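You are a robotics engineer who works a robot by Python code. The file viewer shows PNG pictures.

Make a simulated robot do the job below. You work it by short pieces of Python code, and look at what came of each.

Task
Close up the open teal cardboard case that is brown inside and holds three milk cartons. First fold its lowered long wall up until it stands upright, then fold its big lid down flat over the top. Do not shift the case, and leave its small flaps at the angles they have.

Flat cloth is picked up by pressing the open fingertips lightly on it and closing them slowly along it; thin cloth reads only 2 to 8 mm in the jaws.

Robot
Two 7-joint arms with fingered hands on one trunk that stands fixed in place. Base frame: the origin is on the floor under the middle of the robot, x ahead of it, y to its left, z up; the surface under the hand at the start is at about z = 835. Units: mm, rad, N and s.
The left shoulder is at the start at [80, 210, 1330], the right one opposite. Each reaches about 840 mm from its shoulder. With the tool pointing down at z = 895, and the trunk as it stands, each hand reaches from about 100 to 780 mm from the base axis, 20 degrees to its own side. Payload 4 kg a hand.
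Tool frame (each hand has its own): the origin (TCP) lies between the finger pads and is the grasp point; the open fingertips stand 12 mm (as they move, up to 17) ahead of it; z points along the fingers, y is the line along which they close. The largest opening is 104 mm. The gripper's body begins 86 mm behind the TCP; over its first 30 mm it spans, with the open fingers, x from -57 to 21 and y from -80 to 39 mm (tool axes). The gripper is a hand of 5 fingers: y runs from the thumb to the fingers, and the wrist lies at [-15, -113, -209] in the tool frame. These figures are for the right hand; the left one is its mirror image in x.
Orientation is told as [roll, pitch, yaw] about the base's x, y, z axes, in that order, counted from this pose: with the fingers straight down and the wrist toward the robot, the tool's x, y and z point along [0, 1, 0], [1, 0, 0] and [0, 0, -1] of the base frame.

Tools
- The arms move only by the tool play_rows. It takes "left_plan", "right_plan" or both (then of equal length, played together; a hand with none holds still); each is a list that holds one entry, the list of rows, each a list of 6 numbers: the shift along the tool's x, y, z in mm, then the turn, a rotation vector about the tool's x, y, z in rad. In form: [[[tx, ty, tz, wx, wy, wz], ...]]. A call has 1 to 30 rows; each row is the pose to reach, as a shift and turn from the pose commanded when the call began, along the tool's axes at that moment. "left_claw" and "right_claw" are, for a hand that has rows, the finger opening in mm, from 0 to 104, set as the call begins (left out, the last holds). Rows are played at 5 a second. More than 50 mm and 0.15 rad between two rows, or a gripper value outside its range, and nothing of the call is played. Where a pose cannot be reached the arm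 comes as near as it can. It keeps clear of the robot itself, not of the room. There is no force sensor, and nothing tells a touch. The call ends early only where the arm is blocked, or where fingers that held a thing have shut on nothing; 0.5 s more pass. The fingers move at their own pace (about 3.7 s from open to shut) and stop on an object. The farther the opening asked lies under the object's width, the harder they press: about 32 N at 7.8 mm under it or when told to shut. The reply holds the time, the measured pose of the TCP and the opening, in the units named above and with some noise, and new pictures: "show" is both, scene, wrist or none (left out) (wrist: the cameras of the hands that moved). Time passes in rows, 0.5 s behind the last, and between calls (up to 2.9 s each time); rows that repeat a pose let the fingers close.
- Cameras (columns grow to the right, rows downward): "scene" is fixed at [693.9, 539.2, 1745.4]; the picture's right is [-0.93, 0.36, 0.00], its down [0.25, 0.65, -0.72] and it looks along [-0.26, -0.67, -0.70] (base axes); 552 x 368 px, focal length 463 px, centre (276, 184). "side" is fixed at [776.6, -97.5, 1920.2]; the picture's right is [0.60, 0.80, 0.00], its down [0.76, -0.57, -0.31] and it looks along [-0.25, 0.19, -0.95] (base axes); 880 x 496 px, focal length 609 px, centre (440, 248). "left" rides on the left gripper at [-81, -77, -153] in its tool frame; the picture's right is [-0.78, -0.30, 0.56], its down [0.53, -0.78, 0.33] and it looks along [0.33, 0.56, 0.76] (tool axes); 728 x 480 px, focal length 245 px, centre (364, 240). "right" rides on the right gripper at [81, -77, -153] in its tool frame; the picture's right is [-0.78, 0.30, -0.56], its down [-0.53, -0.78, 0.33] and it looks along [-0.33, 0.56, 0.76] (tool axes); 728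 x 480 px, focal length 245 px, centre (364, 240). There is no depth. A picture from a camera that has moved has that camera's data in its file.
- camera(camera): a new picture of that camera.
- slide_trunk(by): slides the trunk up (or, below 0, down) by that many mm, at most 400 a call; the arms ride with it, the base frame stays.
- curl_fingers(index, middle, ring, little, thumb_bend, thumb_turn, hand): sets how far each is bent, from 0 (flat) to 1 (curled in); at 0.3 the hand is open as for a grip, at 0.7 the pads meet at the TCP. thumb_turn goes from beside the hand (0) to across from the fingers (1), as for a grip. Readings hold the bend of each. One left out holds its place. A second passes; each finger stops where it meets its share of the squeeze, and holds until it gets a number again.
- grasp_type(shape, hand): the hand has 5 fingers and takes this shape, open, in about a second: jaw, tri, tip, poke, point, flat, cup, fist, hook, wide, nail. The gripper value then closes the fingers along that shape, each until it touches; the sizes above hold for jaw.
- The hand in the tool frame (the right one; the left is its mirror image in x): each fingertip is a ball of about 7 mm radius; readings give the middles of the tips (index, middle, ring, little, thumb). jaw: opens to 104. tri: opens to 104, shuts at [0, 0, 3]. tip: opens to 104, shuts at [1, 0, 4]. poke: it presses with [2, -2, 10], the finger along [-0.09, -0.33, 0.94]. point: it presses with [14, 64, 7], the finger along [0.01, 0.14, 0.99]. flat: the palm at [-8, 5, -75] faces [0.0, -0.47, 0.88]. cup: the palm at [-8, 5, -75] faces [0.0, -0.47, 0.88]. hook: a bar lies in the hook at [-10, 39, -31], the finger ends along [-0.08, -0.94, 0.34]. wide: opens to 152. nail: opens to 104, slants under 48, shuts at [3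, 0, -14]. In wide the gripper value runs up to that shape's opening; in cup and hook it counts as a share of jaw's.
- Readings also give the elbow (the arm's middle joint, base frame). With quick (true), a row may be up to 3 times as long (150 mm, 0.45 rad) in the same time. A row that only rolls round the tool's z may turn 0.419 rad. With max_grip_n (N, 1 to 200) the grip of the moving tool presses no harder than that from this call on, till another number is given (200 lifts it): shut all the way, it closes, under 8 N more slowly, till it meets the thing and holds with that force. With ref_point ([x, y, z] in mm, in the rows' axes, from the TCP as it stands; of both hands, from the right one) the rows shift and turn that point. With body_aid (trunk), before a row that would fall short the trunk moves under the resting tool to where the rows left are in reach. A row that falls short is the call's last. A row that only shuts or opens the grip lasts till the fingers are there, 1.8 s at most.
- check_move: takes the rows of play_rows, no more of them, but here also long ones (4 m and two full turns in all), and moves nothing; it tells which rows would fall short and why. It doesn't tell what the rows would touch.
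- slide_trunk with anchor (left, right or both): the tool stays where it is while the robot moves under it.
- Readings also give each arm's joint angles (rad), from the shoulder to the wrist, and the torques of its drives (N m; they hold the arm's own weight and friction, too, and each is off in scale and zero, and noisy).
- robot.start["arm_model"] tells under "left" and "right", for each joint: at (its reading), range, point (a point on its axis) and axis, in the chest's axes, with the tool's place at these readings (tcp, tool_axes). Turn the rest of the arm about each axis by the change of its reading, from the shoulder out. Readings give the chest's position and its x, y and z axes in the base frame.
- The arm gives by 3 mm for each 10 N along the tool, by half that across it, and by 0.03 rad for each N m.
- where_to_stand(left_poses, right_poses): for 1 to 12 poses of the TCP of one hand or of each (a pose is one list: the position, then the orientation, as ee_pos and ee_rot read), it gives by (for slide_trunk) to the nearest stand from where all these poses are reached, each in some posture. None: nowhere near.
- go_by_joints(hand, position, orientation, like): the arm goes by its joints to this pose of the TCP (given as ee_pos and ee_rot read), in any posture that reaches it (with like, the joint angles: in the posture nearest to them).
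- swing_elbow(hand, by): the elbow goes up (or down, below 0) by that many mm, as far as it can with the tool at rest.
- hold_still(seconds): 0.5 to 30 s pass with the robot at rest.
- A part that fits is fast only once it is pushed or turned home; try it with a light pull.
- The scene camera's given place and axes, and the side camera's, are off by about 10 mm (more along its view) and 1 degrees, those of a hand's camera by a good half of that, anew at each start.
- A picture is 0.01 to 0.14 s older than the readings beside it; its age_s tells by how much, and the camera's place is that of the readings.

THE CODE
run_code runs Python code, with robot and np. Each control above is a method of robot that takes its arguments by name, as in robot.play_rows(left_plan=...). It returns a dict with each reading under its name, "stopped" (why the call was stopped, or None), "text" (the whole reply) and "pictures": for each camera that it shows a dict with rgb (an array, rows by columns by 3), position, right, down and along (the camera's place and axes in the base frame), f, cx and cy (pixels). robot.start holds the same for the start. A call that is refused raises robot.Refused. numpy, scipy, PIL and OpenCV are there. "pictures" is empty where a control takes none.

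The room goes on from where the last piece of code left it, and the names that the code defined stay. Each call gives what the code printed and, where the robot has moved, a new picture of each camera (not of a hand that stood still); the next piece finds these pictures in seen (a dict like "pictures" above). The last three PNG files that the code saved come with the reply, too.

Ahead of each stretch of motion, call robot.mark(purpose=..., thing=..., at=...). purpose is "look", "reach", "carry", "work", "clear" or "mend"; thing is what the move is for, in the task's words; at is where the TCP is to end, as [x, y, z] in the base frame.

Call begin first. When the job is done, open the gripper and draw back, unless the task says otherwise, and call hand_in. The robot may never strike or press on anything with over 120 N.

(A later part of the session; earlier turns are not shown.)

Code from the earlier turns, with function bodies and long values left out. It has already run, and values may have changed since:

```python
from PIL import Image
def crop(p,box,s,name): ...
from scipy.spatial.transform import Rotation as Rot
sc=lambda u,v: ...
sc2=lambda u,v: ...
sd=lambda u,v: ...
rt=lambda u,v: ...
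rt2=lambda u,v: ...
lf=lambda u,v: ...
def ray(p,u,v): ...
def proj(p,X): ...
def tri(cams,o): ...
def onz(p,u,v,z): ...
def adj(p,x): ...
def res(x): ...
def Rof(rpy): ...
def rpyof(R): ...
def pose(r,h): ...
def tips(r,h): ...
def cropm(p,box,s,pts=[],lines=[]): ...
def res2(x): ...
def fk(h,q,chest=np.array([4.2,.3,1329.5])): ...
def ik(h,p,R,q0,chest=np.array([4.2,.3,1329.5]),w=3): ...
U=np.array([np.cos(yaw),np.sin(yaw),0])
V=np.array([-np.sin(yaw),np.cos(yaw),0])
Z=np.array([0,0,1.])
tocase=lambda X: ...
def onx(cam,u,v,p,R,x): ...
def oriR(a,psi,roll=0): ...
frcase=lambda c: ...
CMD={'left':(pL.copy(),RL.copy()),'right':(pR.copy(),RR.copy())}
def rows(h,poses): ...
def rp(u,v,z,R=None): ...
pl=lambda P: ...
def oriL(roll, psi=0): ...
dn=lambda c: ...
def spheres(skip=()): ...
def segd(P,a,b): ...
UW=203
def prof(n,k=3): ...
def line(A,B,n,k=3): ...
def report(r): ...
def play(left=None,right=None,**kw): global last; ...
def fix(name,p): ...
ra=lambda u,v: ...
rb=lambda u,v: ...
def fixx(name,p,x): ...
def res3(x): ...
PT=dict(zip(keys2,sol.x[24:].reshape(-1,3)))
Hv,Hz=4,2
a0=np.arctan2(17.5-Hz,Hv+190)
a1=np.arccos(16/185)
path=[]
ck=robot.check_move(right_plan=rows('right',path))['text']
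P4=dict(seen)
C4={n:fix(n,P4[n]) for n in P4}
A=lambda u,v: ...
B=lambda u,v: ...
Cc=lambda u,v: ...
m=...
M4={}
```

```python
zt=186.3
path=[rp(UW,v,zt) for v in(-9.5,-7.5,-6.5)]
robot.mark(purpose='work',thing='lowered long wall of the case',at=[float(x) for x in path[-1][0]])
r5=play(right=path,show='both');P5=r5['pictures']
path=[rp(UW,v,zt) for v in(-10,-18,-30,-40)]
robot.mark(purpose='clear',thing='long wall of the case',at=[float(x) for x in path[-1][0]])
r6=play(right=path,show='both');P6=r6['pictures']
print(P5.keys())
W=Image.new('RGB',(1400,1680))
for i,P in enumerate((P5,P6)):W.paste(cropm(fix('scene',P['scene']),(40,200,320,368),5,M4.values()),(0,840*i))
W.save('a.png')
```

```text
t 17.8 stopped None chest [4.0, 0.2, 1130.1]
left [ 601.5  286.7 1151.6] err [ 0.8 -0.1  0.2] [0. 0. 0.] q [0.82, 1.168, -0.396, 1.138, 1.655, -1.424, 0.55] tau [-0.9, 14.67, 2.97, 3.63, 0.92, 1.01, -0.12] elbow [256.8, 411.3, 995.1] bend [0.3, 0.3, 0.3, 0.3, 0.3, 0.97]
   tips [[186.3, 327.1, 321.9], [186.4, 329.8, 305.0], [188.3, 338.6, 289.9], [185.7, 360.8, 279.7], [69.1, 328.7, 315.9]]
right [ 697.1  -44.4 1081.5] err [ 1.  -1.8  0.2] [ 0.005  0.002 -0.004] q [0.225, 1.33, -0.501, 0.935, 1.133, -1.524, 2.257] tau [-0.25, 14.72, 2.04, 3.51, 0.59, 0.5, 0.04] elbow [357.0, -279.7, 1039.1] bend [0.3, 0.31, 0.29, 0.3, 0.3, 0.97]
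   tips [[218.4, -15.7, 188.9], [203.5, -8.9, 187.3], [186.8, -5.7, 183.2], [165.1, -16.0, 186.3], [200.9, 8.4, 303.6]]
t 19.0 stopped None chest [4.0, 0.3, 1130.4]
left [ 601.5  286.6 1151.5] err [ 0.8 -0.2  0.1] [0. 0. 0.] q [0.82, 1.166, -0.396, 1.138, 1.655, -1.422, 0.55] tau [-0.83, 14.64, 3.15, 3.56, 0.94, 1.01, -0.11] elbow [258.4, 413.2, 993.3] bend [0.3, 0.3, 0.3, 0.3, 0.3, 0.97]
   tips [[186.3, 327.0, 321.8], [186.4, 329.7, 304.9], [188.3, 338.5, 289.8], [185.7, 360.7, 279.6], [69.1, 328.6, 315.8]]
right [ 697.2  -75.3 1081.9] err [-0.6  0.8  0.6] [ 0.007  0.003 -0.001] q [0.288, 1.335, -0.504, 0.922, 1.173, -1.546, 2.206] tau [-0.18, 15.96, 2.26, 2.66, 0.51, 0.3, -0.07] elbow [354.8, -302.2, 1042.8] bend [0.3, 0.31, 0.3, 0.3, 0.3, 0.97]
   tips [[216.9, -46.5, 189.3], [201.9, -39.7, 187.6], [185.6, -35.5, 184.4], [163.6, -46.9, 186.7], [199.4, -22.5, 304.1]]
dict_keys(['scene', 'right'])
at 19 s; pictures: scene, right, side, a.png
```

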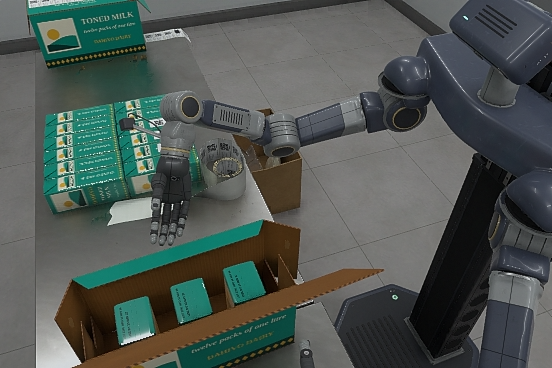

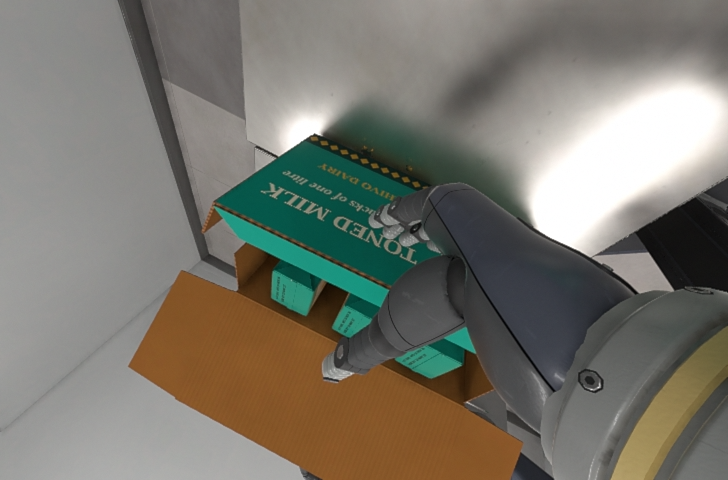

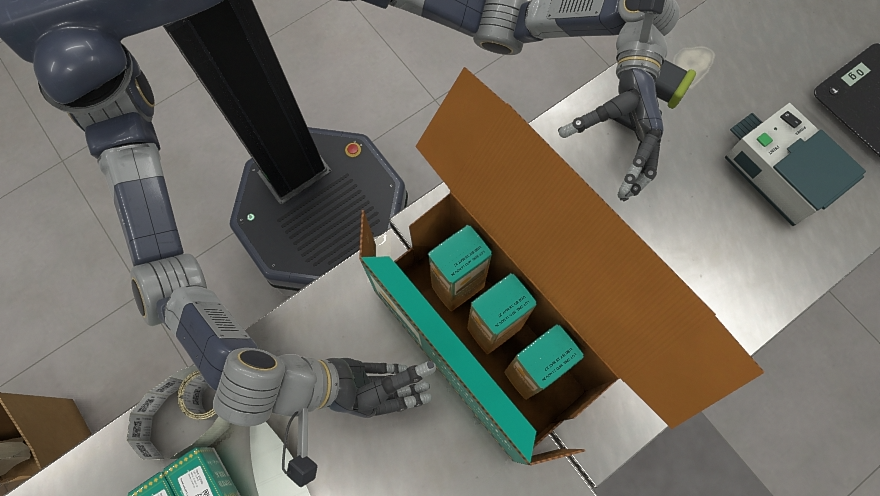

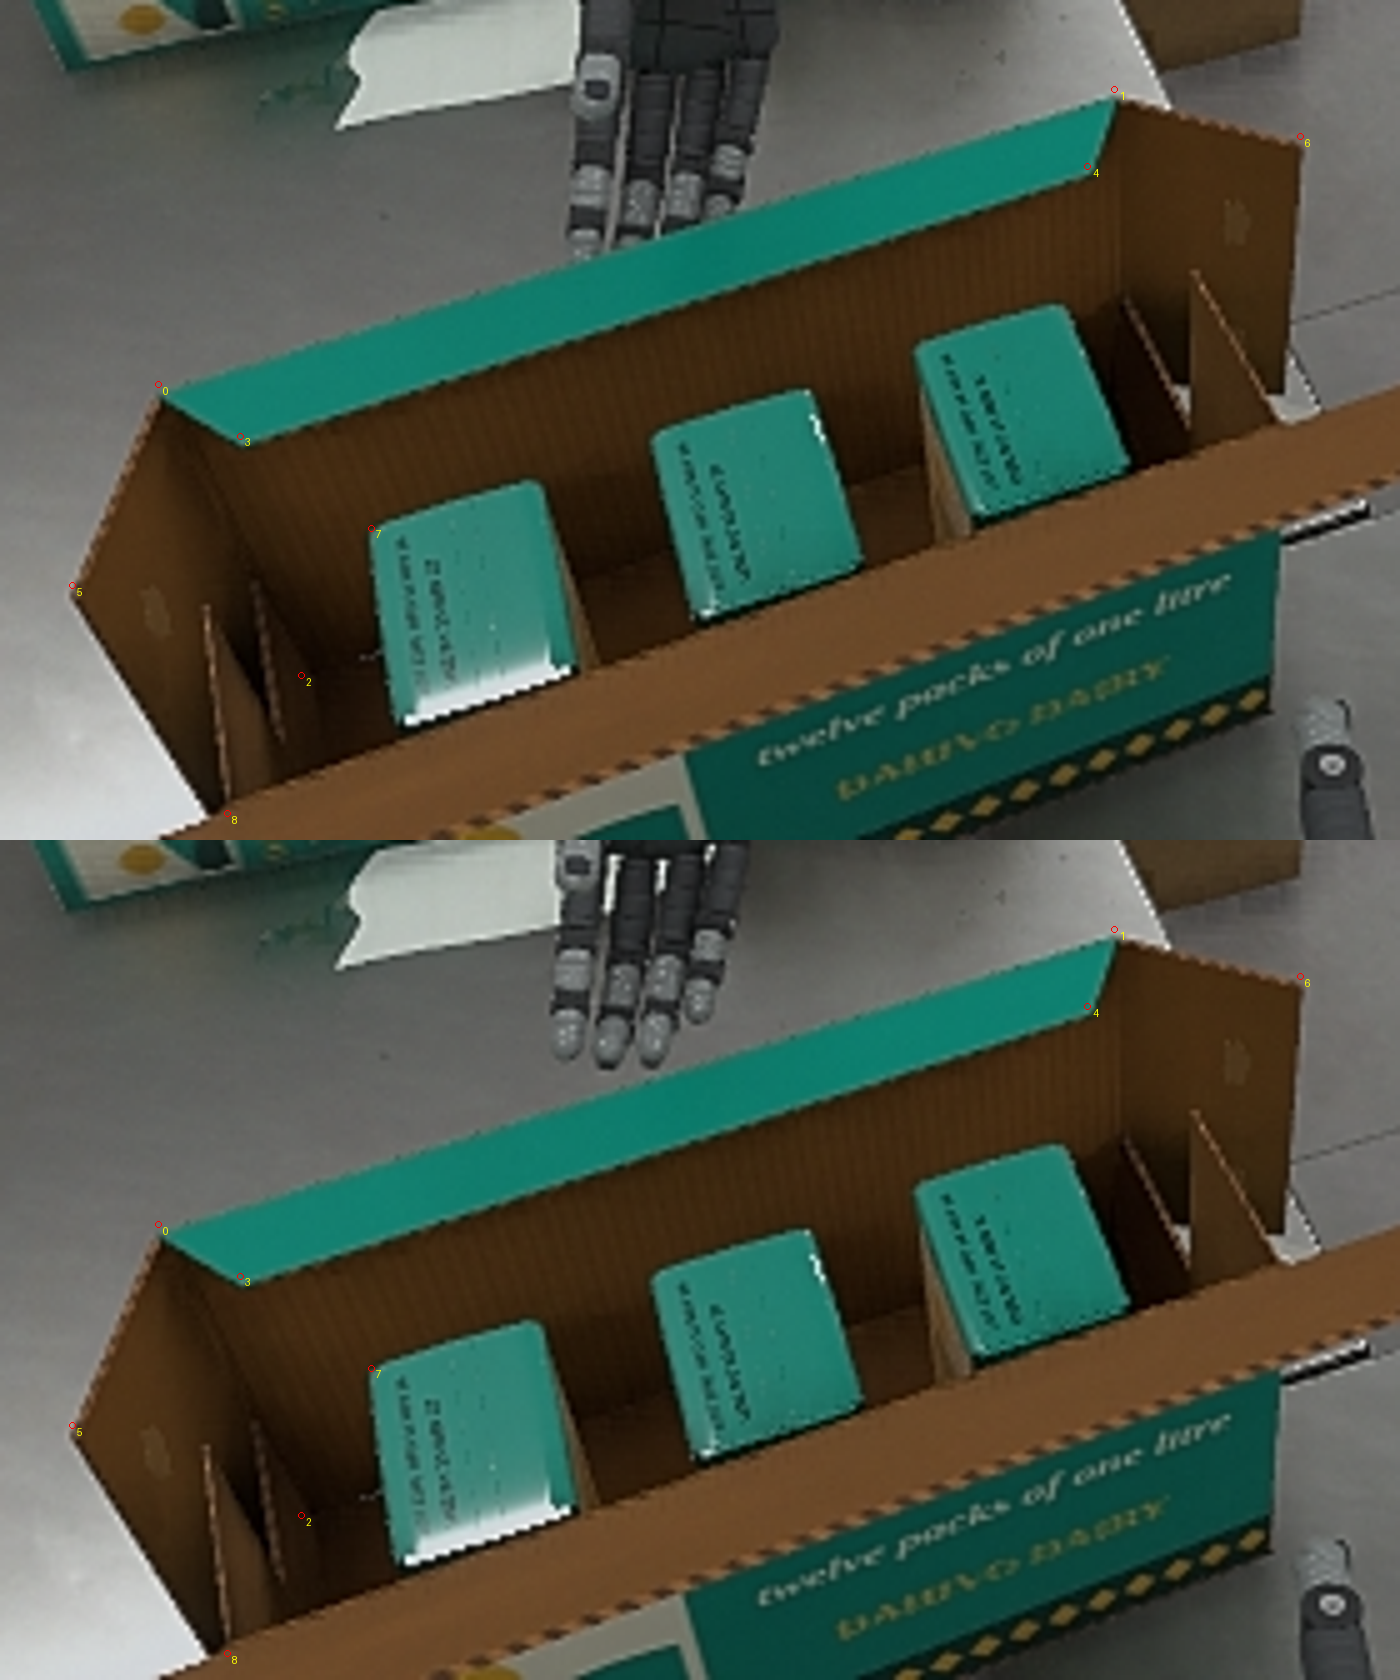

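```python
LT=np.array(r6['left_fingertips'])
def lidpose(phi,gap=0,rr=138,u=132):
    roll=np.interp(phi,[0,45,90,129],[3,34,61,75]);R=oriL(roll)
    f=np.radians(phi);e=-np.cos(f)*V+np.sin(f)*Z;n=np.sin(f)*V+np.cos(f)*Z
    T=LT@R.T
    return frcase([u,175,214])+e*(rr-T[0]@e)+n*(3+7.5+gap-(T@n).min()),R
Lp=line(CMD['left'],lidpose(129,3),7,2);Rp=line(CMD['right'],rp(UW-30,-150,200),7,2)
fold=[lidpose(129+(9-129)*t) for t in prof(28,4)]
print(tocase(Lp[-1][0]),tocase(fold[-1][0]))
q=np.array(r6['left_joint angles']);ch=np.array(r6['chest position'])
for P in fold[::4]+fold[-1:]:
    q,e=ik('left',*P,q,ch,w=1);J=fk('left',q,ch)[2];print(np.round(q,2),round(e,1),'elbow',np.round(tocase(J[3])),'wrist',np.round(tocase(J[5])))
ck=robot.check_move(left_plan=rows('left',Lp),right_plan=rows('right',Rp))['text'];print(ck)
ck2=robot.check_move(left_plan=rows('left',Lp[-1:]+fold))['text'];print(ck2)
if 'every row is in reach' in ck and 'every row is in reach' in ck2:
    robot.mark(purpose='reach',thing='big lid of the case',at=[float(x) for x in Lp[-1][0]])
    r7=play(Lp,Rp)
    if r7['stopped'] is None:
        robot.mark(purpose='work',thing='big lid of the case',at=[float(x) for x in lidpose(0)[0]])
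        r8=play(fold,show='both')
```

```text
[132.    276.376 307.724] [132.     46.857 249.32 ]
[ 0.75  1.12 -0.45  1.25  1.59 -1.33  0.65] 0.0 elbow [-201.  457.  149.] wrist [ 19. 478. 353.]
[ 0.71  1.21 -0.49  1.29  1.52 -1.33  0.74] 0.0 elbow [-186.  458.  174.] wrist [ 19. 442. 394.]
[ 0.65  1.32 -0.55  1.32  1.43 -1.33  0.84] 0.0 elbow [-167.  452.  203.] wrist [ 19. 390. 432.]
[ 0.57  1.44 -0.65  1.31  1.33 -1.36  0.92] 0.0 elbow [-146.  438.  241.] wrist [ 19. 325. 466.]
[ 0.46  1.54 -0.77  1.29  1.23 -1.41  0.97] 0.0 elbow [-128.  414.  273.] wrist [ 19. 255. 482.]
[ 0.34  1.62 -0.91  1.24  1.13 -1.47  0.99] 0.0 elbow [-114.  383.  298.] wrist [ 19. 185. 481.]
[ 0.22  1.67 -1.05  1.18  1.04 -1.53  0.99] 0.0 elbow [-104.  348.  314.] wrist [ 19. 118. 464.]
[ 0.17  1.67 -1.11  1.15  1.01 -1.55  0.98] 0.0 elbow [-102.  335.  318.] wrist [ 19.  95. 453.]
every row is in reach
left fingertips at the last pose, as now bent (base frame): [[668.0, 230.0, 1146.0], [669.0, 234.0, 1130.0], [670.0, 242.0, 1114.0], [665.0, 264.0, 1105.0], [551.0, 227.0, 1141.0]]
right fingertips at the last pose, as now bent (base frame): [[687.0, -199.0, 1037.0], [672.0, -193.0, 1034.0], [655.0, -190.0, 1031.0], [634.0, -202.0, 1033.0], [668.0, -176.0, 1151.0]]
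every row is in reach
left fingertips at the last pose, as now bent (base frame): [[680.0, -1.0, 1081.0], [680.0, 16.0, 1077.0], [680.0, 33.0, 1078.0], [676.0, 51.0, 1095.0], [563.0, -1.0, 1081.0]]
t 20.9 stopped None chest [4.0, -0.1, 1130.2]
left [ 610.6  229.8 1140.9] err [ 2.1 -2.6 -1.8] [0.002 0.006 0.003] q [0.752, 1.107, -0.433, 1.262, 1.58, -1.333, 0.646] tau [-0.95, 14.28, 3.04, 3.15, 0.86, 1.02, -0.12] elbow [266.8, 395.2, 979.4] bend [0.3, 0.3, 0.3, 0.3, 0.3, 0.97]
   tips [[192.4, 269.8, 310.6], [192.4, 272.6, 293.7], [194.1, 281.5, 278.6], [191.4, 303.8, 268.6], [75.2, 271.4, 305.8]]
right [ 672.7 -189.  1095.2] err [-0.9 -1.5  0.2] [ 0.007  0.002 -0.002] q [0.49, 1.349, -0.443, 0.929, 1.246, -1.703, 2.068] tau [-0.28, 14.79, 1.55, 2.76, 0.54, 0.45, 0.05] elbow [331.8, -354.3, 1047.4] bend [0.3, 0.31, 0.3, 0.3, 0.3, 0.97]
   tips [[186.5, -158.7, 202.6], [171.6, -151.9, 200.9], [155.1, -147.7, 196.6], [133.3, -159.1, 200.0], [169.0, -134.8, 317.4]]
t 27.5 stopped None chest [3.8, -0.8, 1134.7]
left [ 622.     3.  1083.2] err [ 1.6 -0.2 -1.1] [0.006 0.006 0.001] q [0.173, 1.663, -1.107, 1.164, 0.995, -1.557, 0.984] tau [-0.62, 14.27, 4.34, 0.53, -0.64, 0.74, -0.06] elbow [368.9, 281.1, 1152.7] bend [0.3, 0.3, 0.3, 0.3, 0.3, 0.97]
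   tips [[192.4, 40.3, 245.4], [192.1, 57.0, 241.9], [193.9, 74.4, 243.8], [191.3, 92.6, 260.2], [74.8, 46.1, 246.4]]
right [ 674.  -191.2 1094.9] err [ 0.4 -3.7 -0.1] [ 0.006  0.002 -0.002] q [0.492, 1.337, -0.445, 0.934, 1.244, -1.698, 2.065] tau [-0.13, 14.85, 1.95, 2.99, 0.58, 0.39, -0.04] elbow [328.9, -354.1, 1048.9] bend [0.3, 0.31, 0.3, 0.3, 0.3, 0.97]
   tips [[187.7, -161.0, 202.3], [172.8, -154.3, 200.6], [156.4, -150.6, 197.0], [134.5, -161.4, 199.7], [170.2, -137.0, 317.0]]
at 28 s; pictures: scene, right, left, side
```

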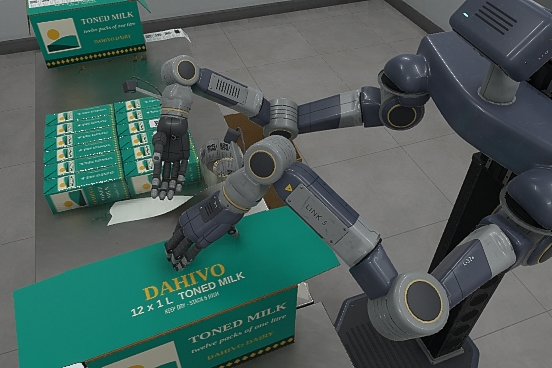

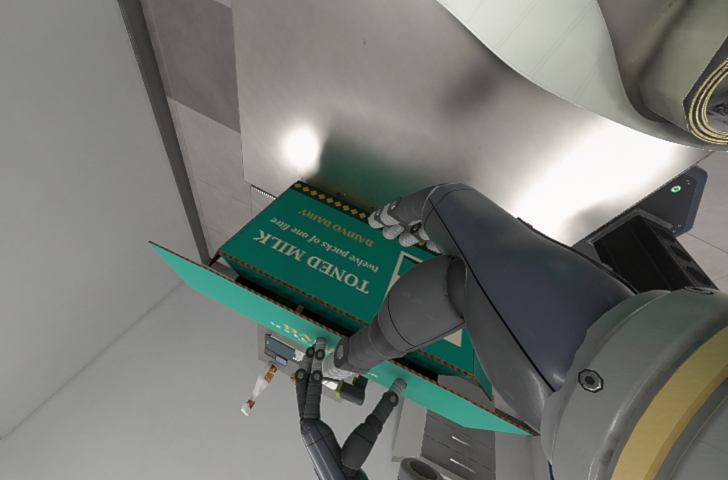

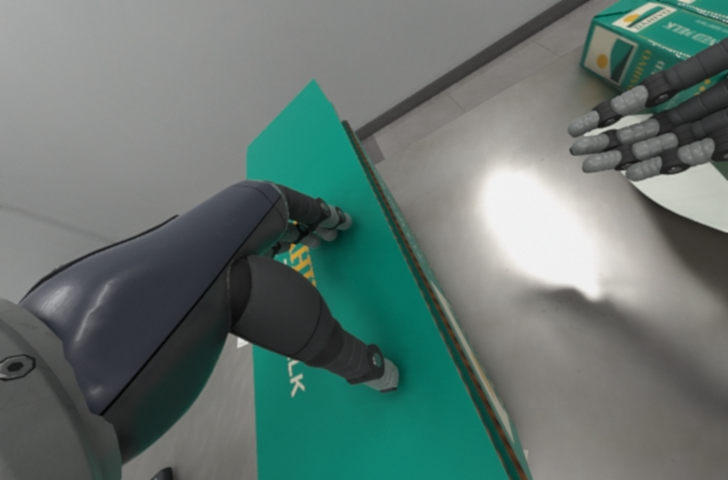

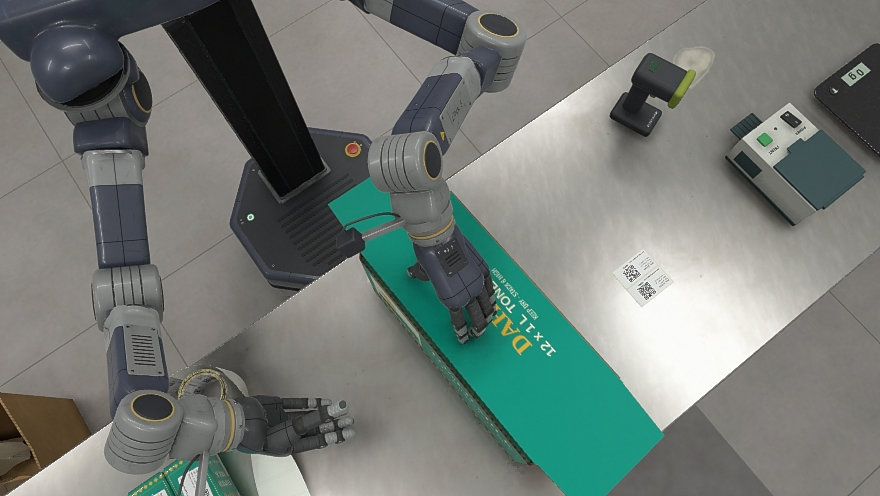

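```python
P8=dict(seen);C8={n:fix(n,P8[n]) for n in P8}
def lidpts(phi):
    H=frcase([0,175,214]);Rr=Rot.from_rotvec(U*np.radians(129-phi)).as_matrix()
    return [H+Rr@(PT[k]-H) for k in('lid_far_top','ltop_far','ltop_near','lid_near_top','lid_near_h','lid_far_h')]
wl=[M4[k]+3.5*V for k in('top_far','top_near','flap_far','flap_near','lip_far')]
print(np.round(tocase(lidpts(9)),1));print(np.round(tocase(lidpts(0)),1))
cropm(C8['right'],(130,160,550,460),4,lidpts(9)+wl).save('a.png')
cropm(C8['side'],(310,160,680,496),4,lidpts(9)+wl).save('b.png')
cropm(C8['scene'],(0,190,360,368),4,lidpts(9)+wl).save('c.png')
```

```text
[[462.6  15.1 239.1]
 [377.5   6.6 239.6]
 [ -4.5   6.7 241. ]
 [-89.1  14.7 240.2]
 [-88.7 165.7 215.5]
 [462.3 166.3 215. ]]
[[462.6  13.1 213.8]
 [377.5   4.7 213. ]
 [ -4.5   4.6 214.3]
 [-89.1  12.6 214.8]
 [-88.7 165.6 214.1]
 [462.3 166.3 213.7]]
at 28 s; pictures: a.png, b.png, c.png
```

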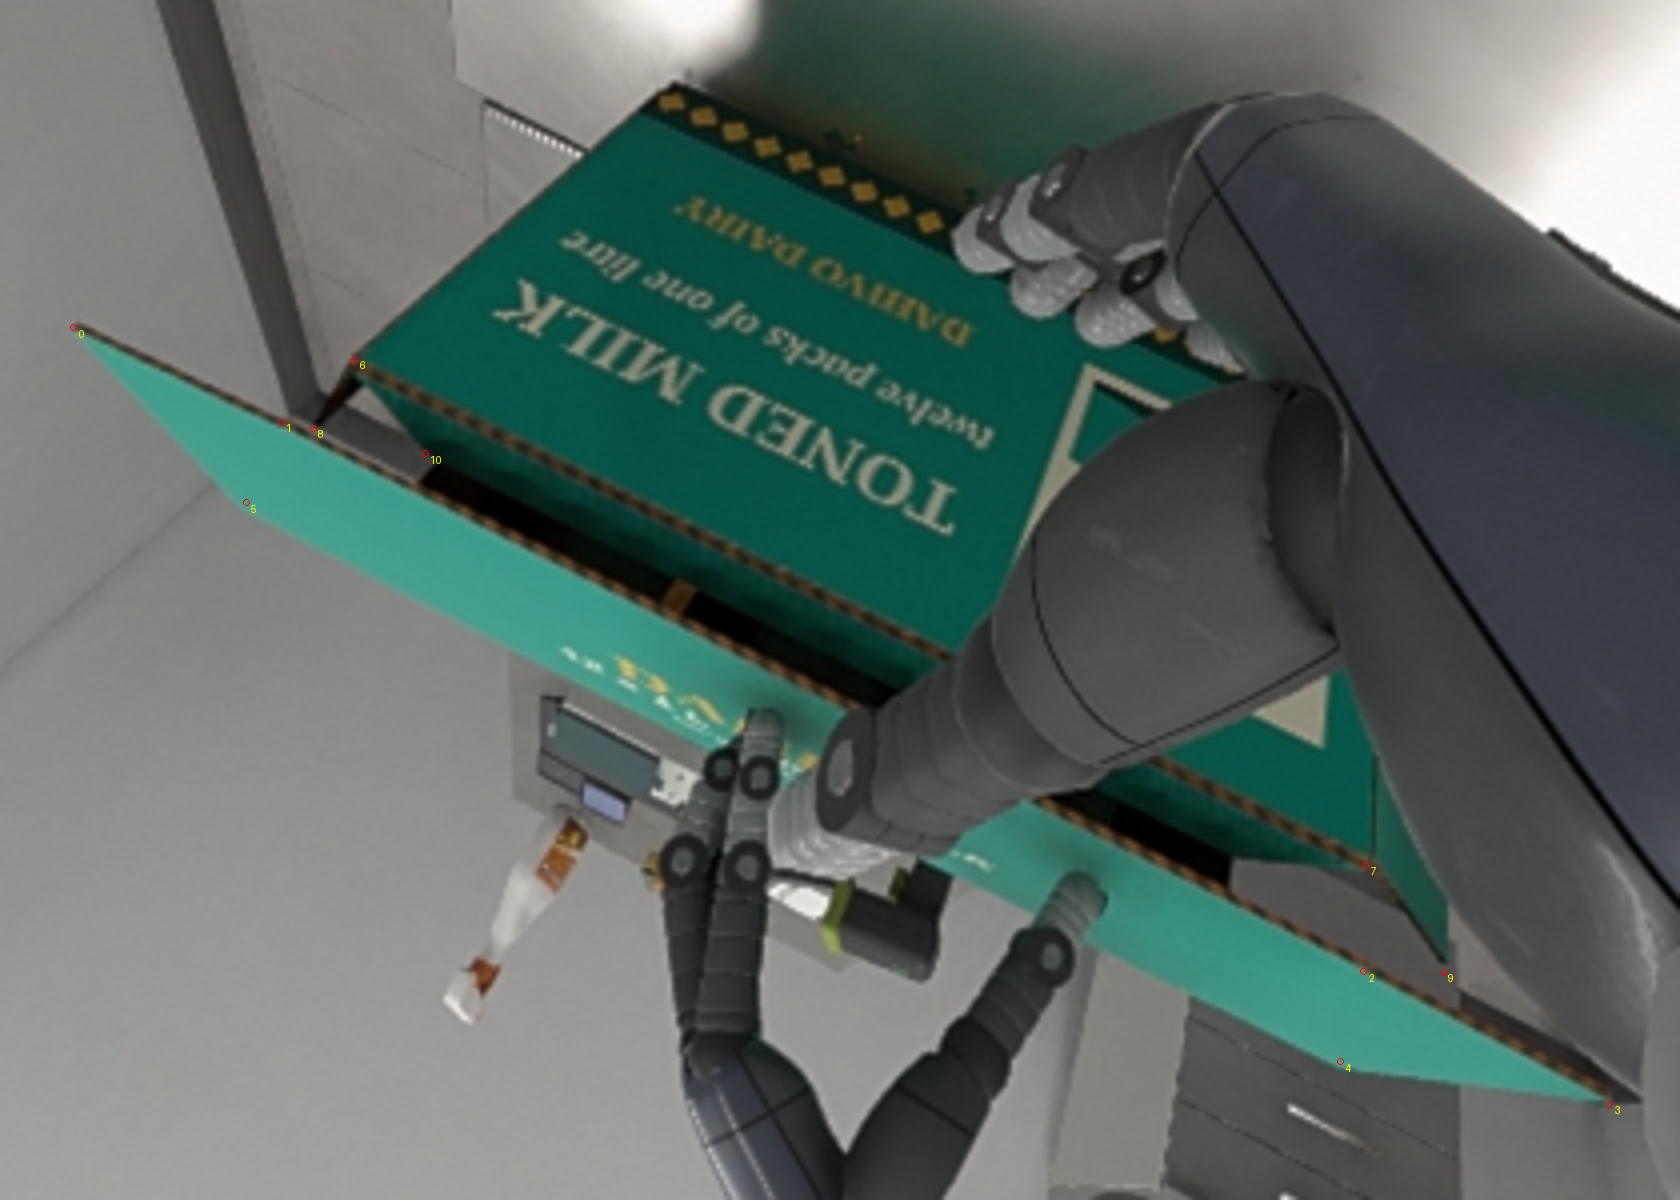

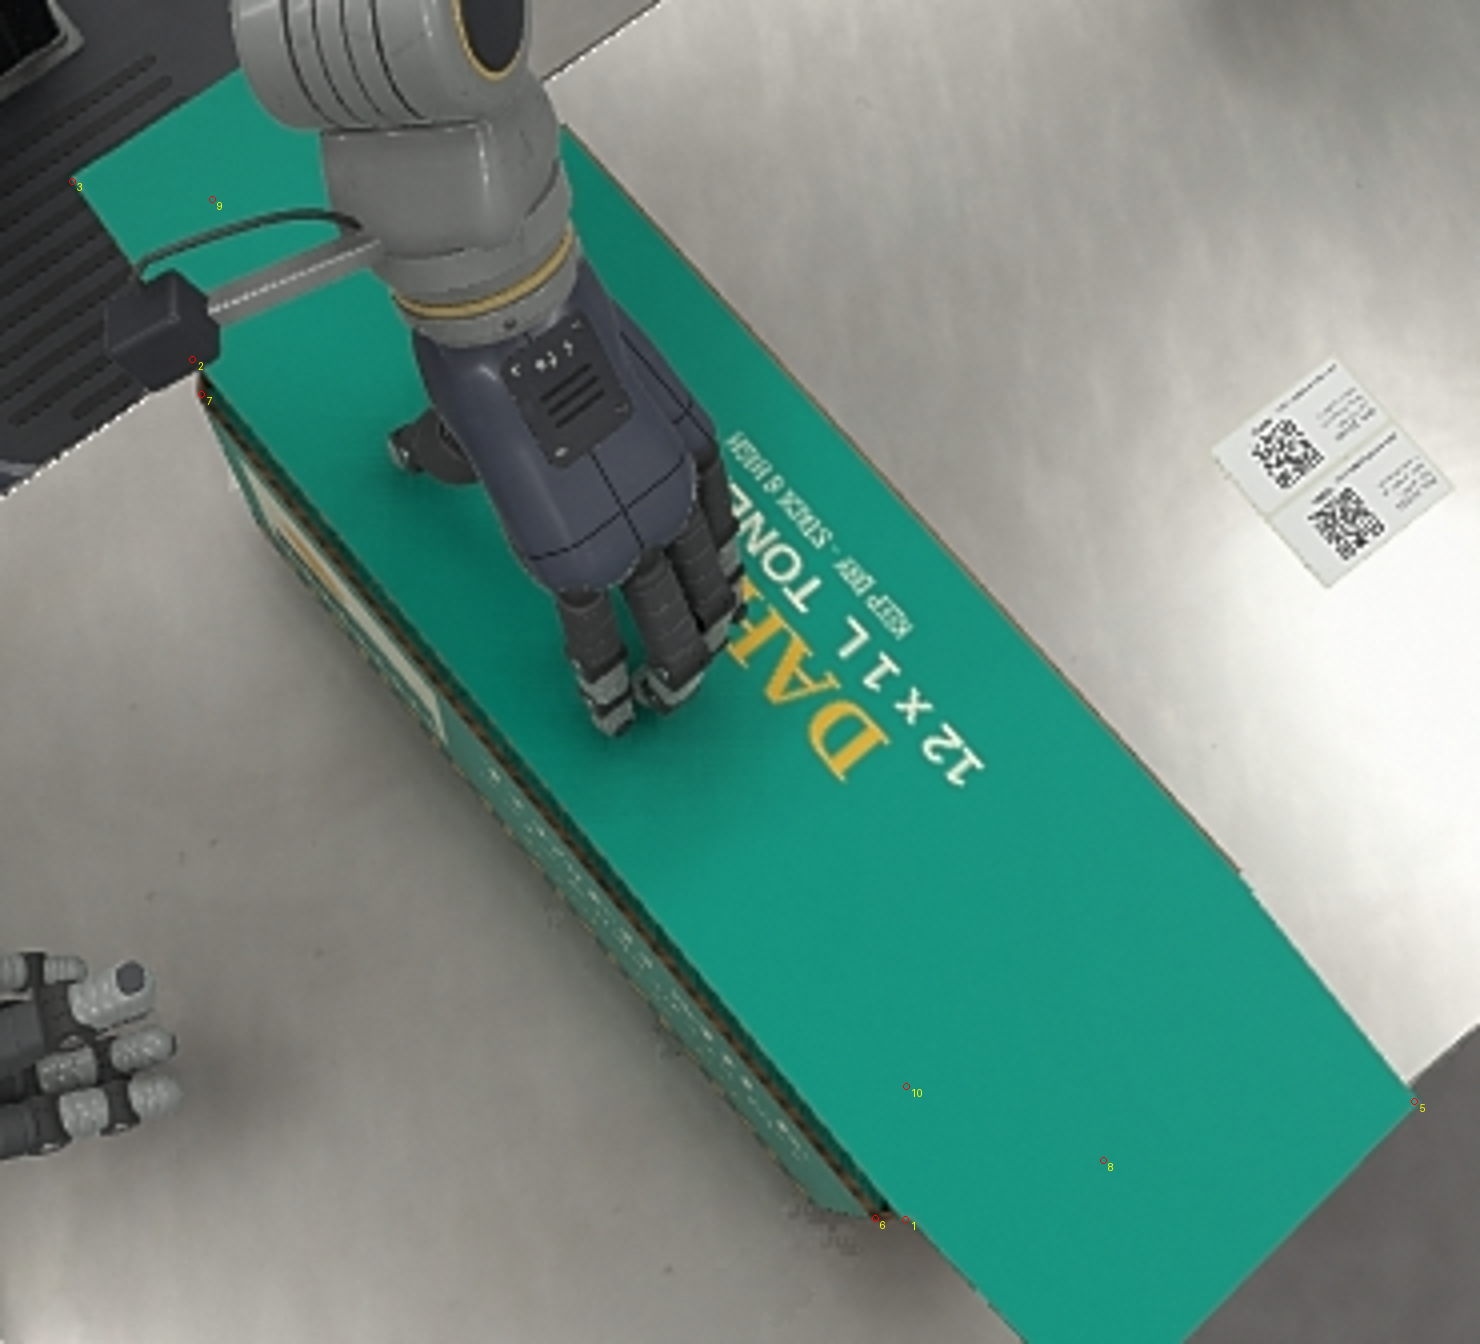

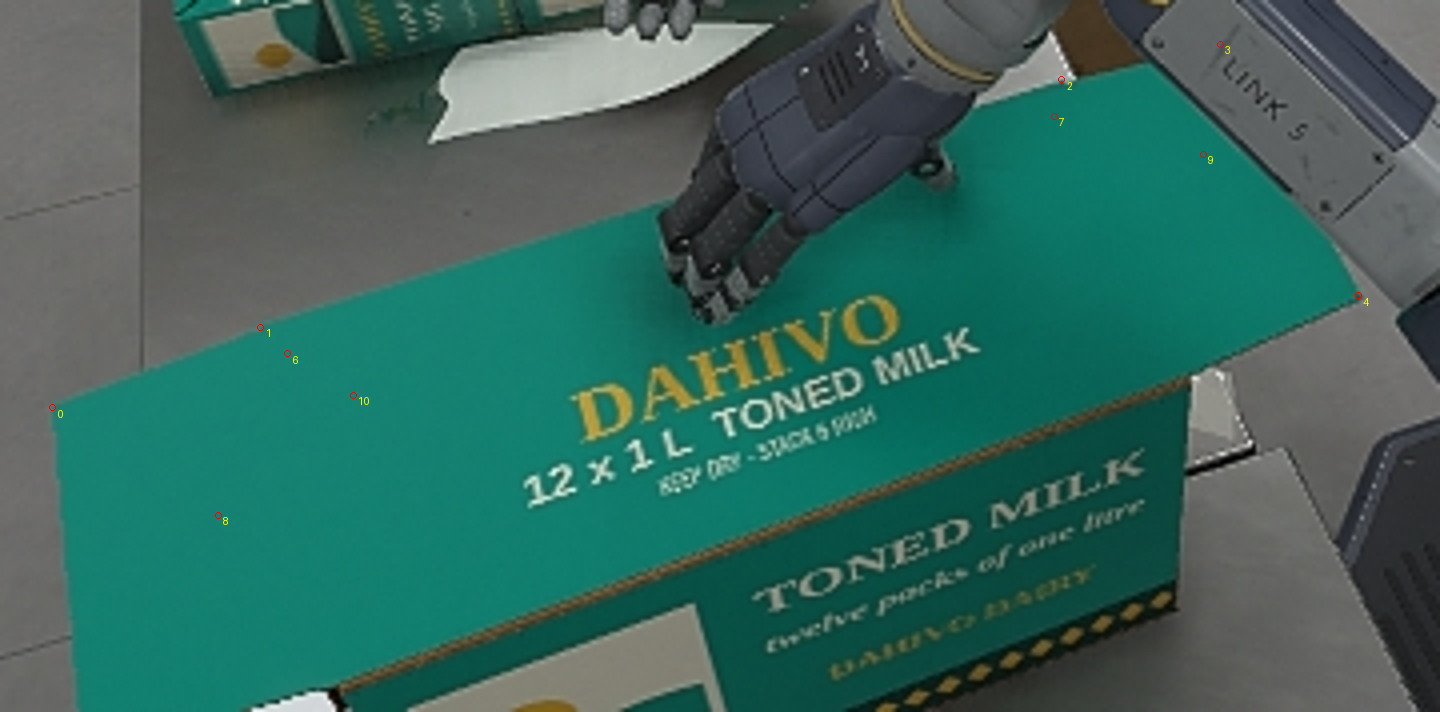

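```python
path=[lidpose(a) for a in(7.5,5.5,3.5,2,1,0.5)]
r9=play(path,show='both')
P9={'right':robot.camera(camera='right')['pictures']['right'],'left':r9['pictures']['left']}
cropm(fix('right',P9['right']),(130,160,550,460),4,lidpts(0)).save('a.png')
cropm(fix('left',P9['left']),(230,60,580,480),3,lidpts(0)).save('b.png')
```

```text
t 29.0 stopped None chest [3.7, -0.8, 1134.8]
left [ 621.5   -1.6 1064. ] err [ 0.9 -1.1 -1.5] [ 0.003 -0.001  0.002] q [0.12, 1.662, -1.168, 1.138, 0.946, -1.581, 0.976] tau [-1.16, 15.12, 4.3, 0.49, -0.61, 0.52, 0.03] elbow [378.0, 264.2, 1158.0] bend [0.3, 0.3, 0.3, 0.3, 0.3, 0.97]
   tips [[191.7, 36.1, 226.0], [191.3, 53.0, 224.2], [193.1, 70.1, 227.8], [190.5, 86.7, 245.8], [74.1, 41.7, 226.8]]
right [ 673.9 -191.2 1095.1] err [ 0.3 -3.7  0.1] [ 0.006  0.001 -0.003] q [0.492, 1.337, -0.445, 0.934, 1.244, -1.698, 2.065] tau [-0.38, 15.04, 1.54, 2.66, 0.52, 0.41, -0.01] elbow [328.9, -354.1, 1048.9] bend [0.3, 0.31, 0.3, 0.3, 0.3, 0.97]
   tips [[187.6, -161.0, 202.5], [172.7, -154.3, 200.8], [156.3, -150.6, 197.2], [134.4, -161.4, 199.9], [170.1, -137.0, 317.2]]
at 29 s; pictures: scene, left, side, a.png, b.png
```

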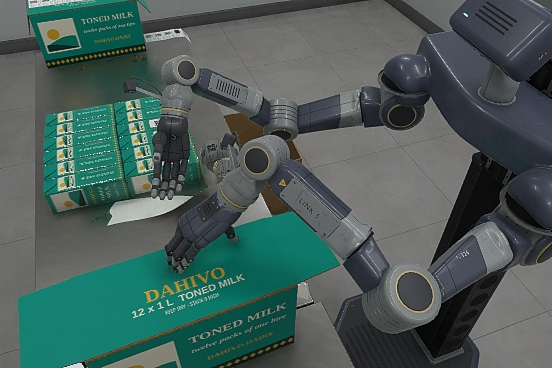

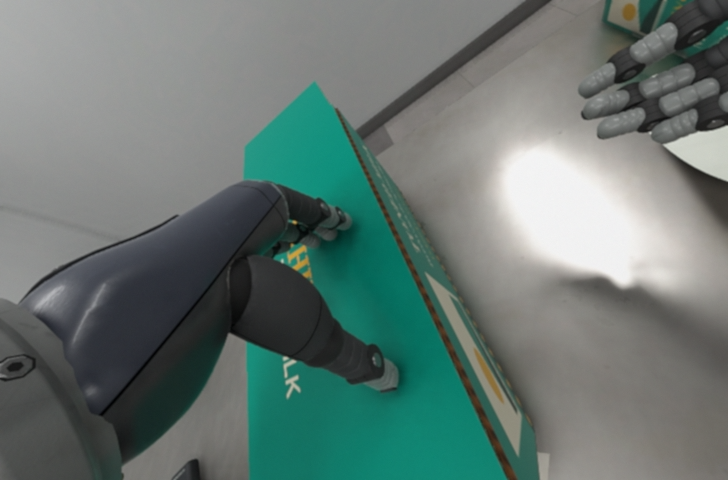

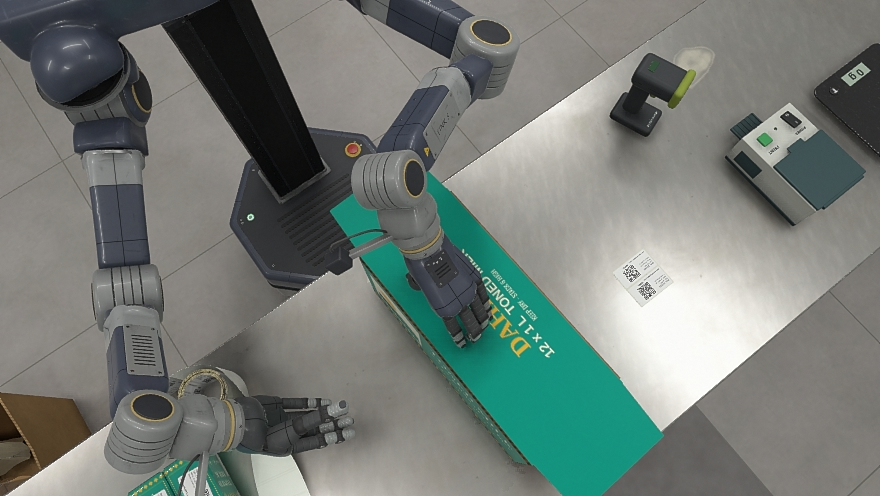

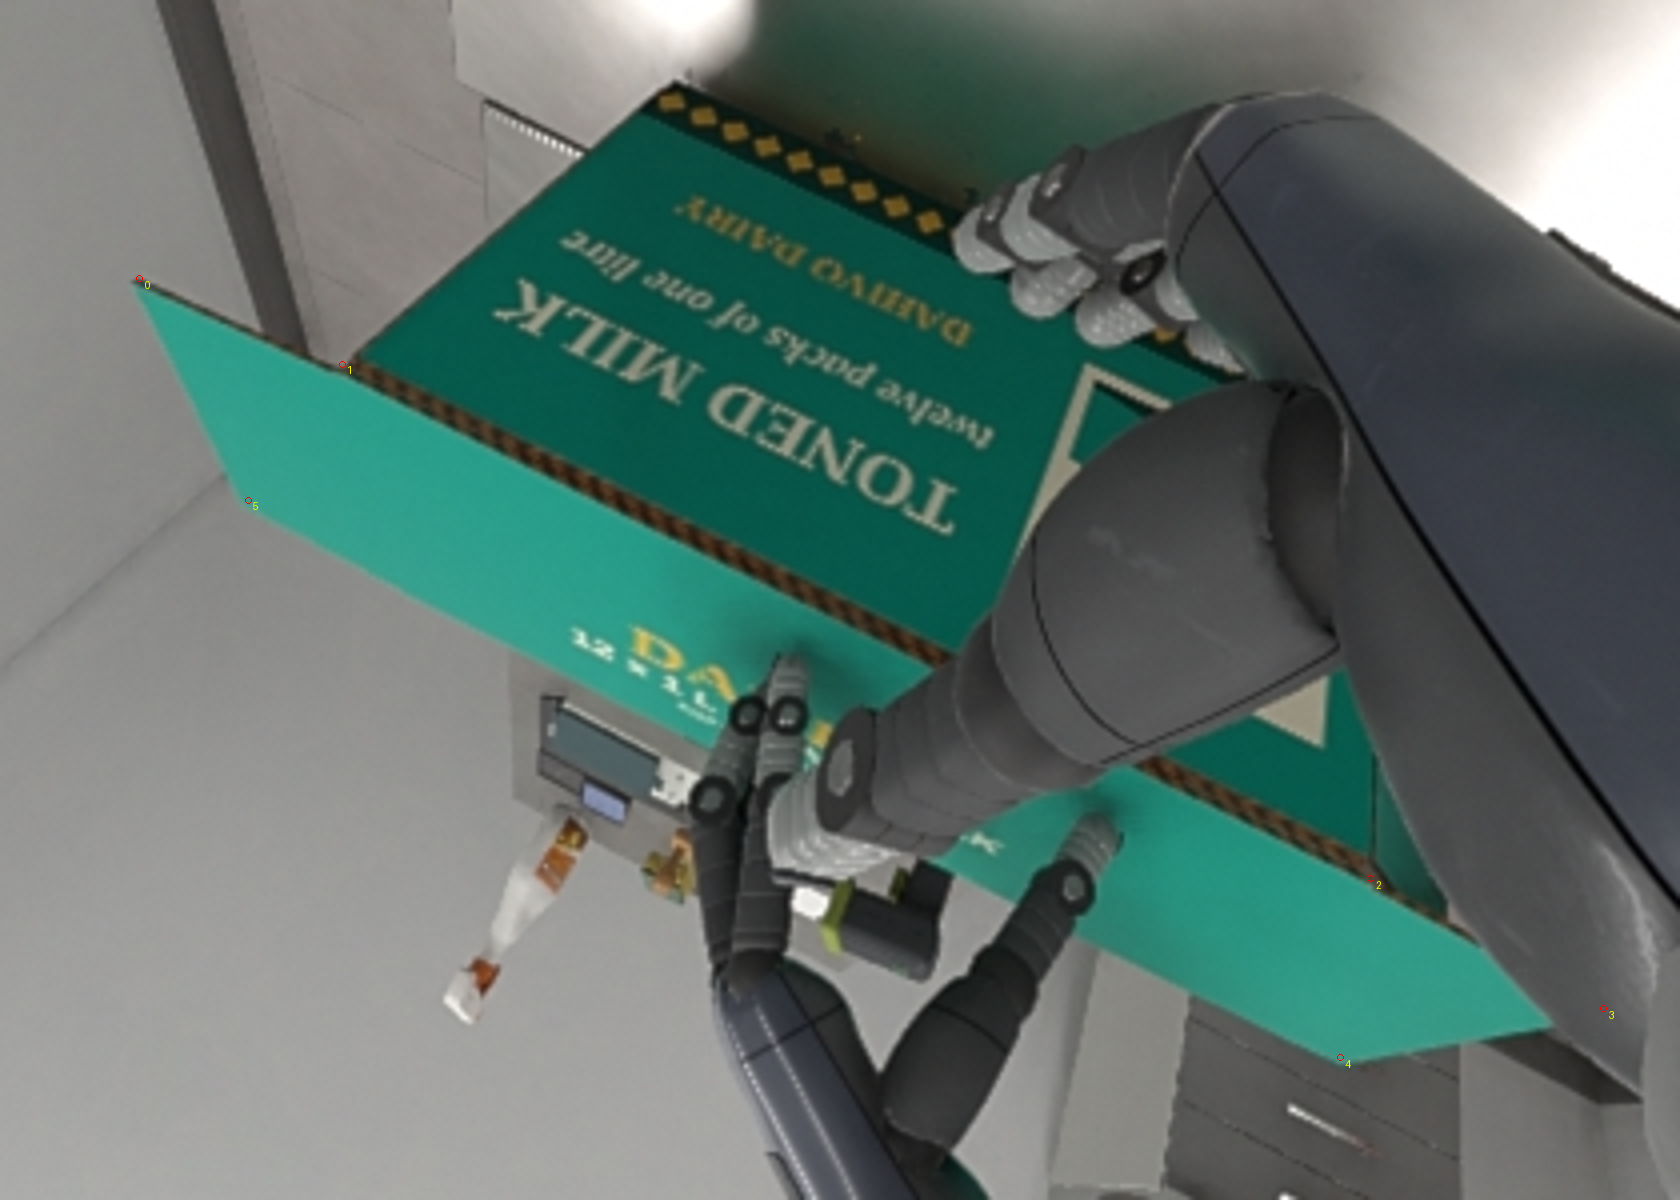

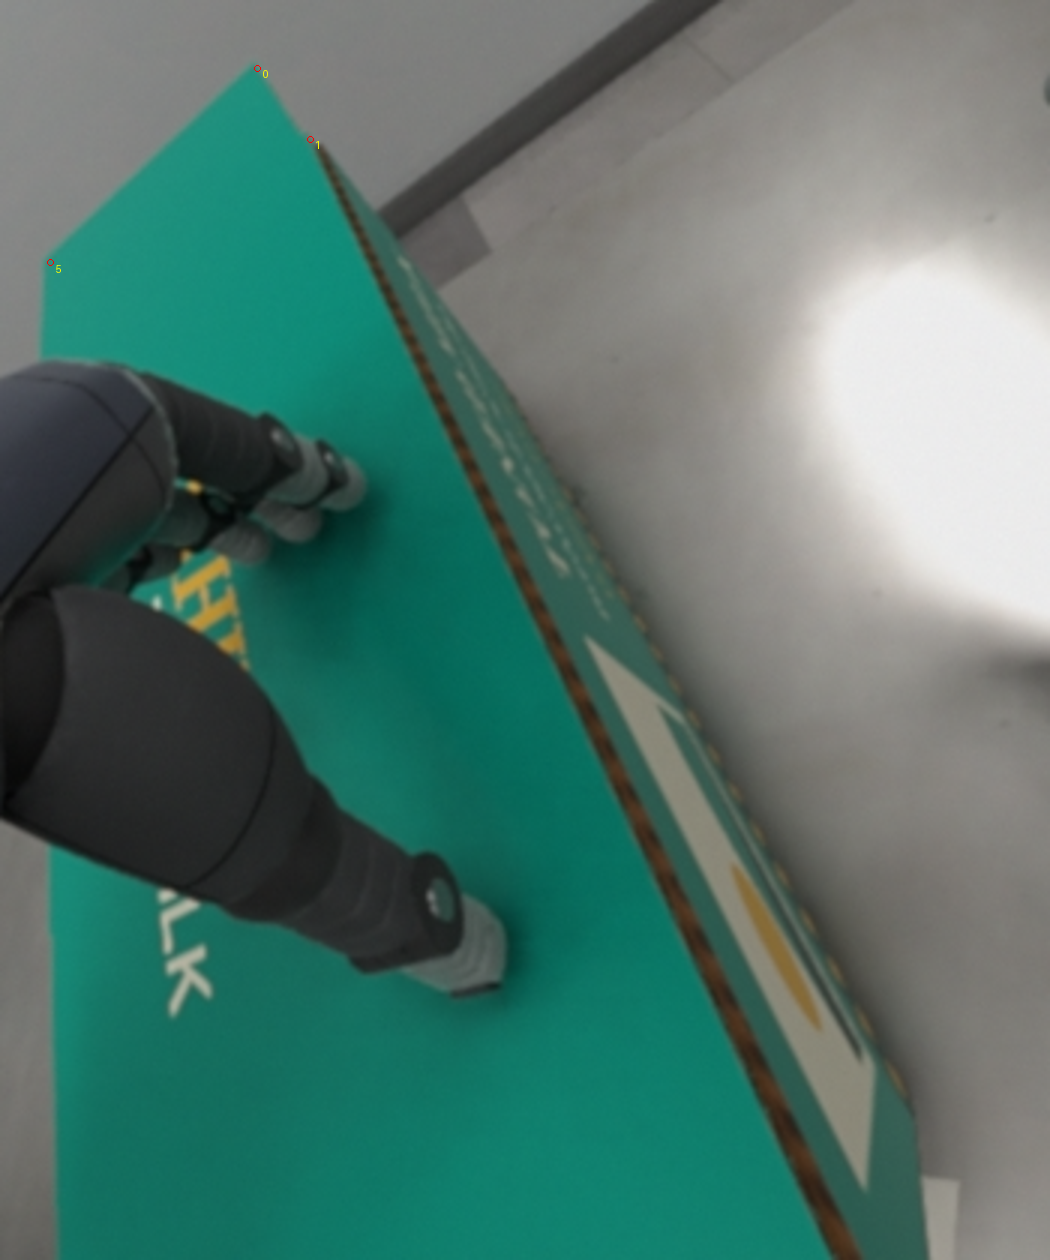

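```python
p,R=CMD['left']
path=[(p+Z*130*t+(V*90-U*50)*t**2,R) for t in prof(9,3)]
ck=robot.check_move(left_plan=rows('left',path))['text'];print(ck)
if 'every row is in reach' in ck:
    robot.mark(purpose='clear',thing='big lid of the case',at=[float(x) for x in path[-1][0]])
    r10=play(path,show='both')
    PF={c:robot.camera(camera=c)['pictures'][c] for c in('right','scene','side')}
    cropm(fix('right',PF['right']),(130,160,550,460),4,lidpts(0)).save('a.png')
    cropm(fix('scene',PF['scene']),(0,190,360,368),4,lidpts(0)+[PT['back_bot_near'],PT['paper_tip']]).save('b.png')
    cropm(fix('side',PF['side']),(310,160,680,496),4,lidpts(0)+[M4['bot_far']]).save('c.png')
```

```text
every row is in reach
left fingertips at the last pose, as now bent (base frame): [[627.0, 83.0, 1191.0], [626.0, 100.0, 1189.0], [626.0, 117.0, 1192.0], [623.0, 133.0, 1211.0], [509.0, 83.0, 1193.0]]
t 31.3 stopped None chest [3.8, -0.6, 1133.4]
left [ 567.9   86.9 1194.4] err [ 1.9  0.2 -1.1] [0.003 0.001 0.002] q [0.33, 1.883, -0.934, 1.22, 1.129, -1.834, 0.841] tau [-0.87, 13.71, 4.04, -1.07, -0.56, 0.62, -0.14] elbow [350.9, 320.0, 1215.3] bend [0.3, 0.3, 0.3, 0.3, 0.3, 0.97]
   tips [[142.7, 127.3, 356.3], [142.4, 144.2, 354.4], [144.2, 161.3, 358.1], [141.6, 177.8, 376.1], [25.1, 132.9, 357.3]]
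right [ 674.2 -190.9 1094.9] err [ 0.6 -3.4 -0.1] [ 0.007  0.002 -0.003] q [0.492, 1.34, -0.445, 0.932, 1.244, -1.698, 2.065] tau [-0.52, 15.1, 1.68, 2.92, 0.53, 0.37, 0.02] elbow [330.4, -351.6, 1045.4] bend [0.3, 0.31, 0.3, 0.3, 0.3, 0.97]
   tips [[187.9, -160.7, 202.3], [173.0, -153.9, 200.6], [156.6, -150.3, 197.0], [134.7, -161.1, 199.7], [170.4, -136.8, 317.1]]
at 31 s; pictures: scene, left, side, a.png, b.png, c.png
```

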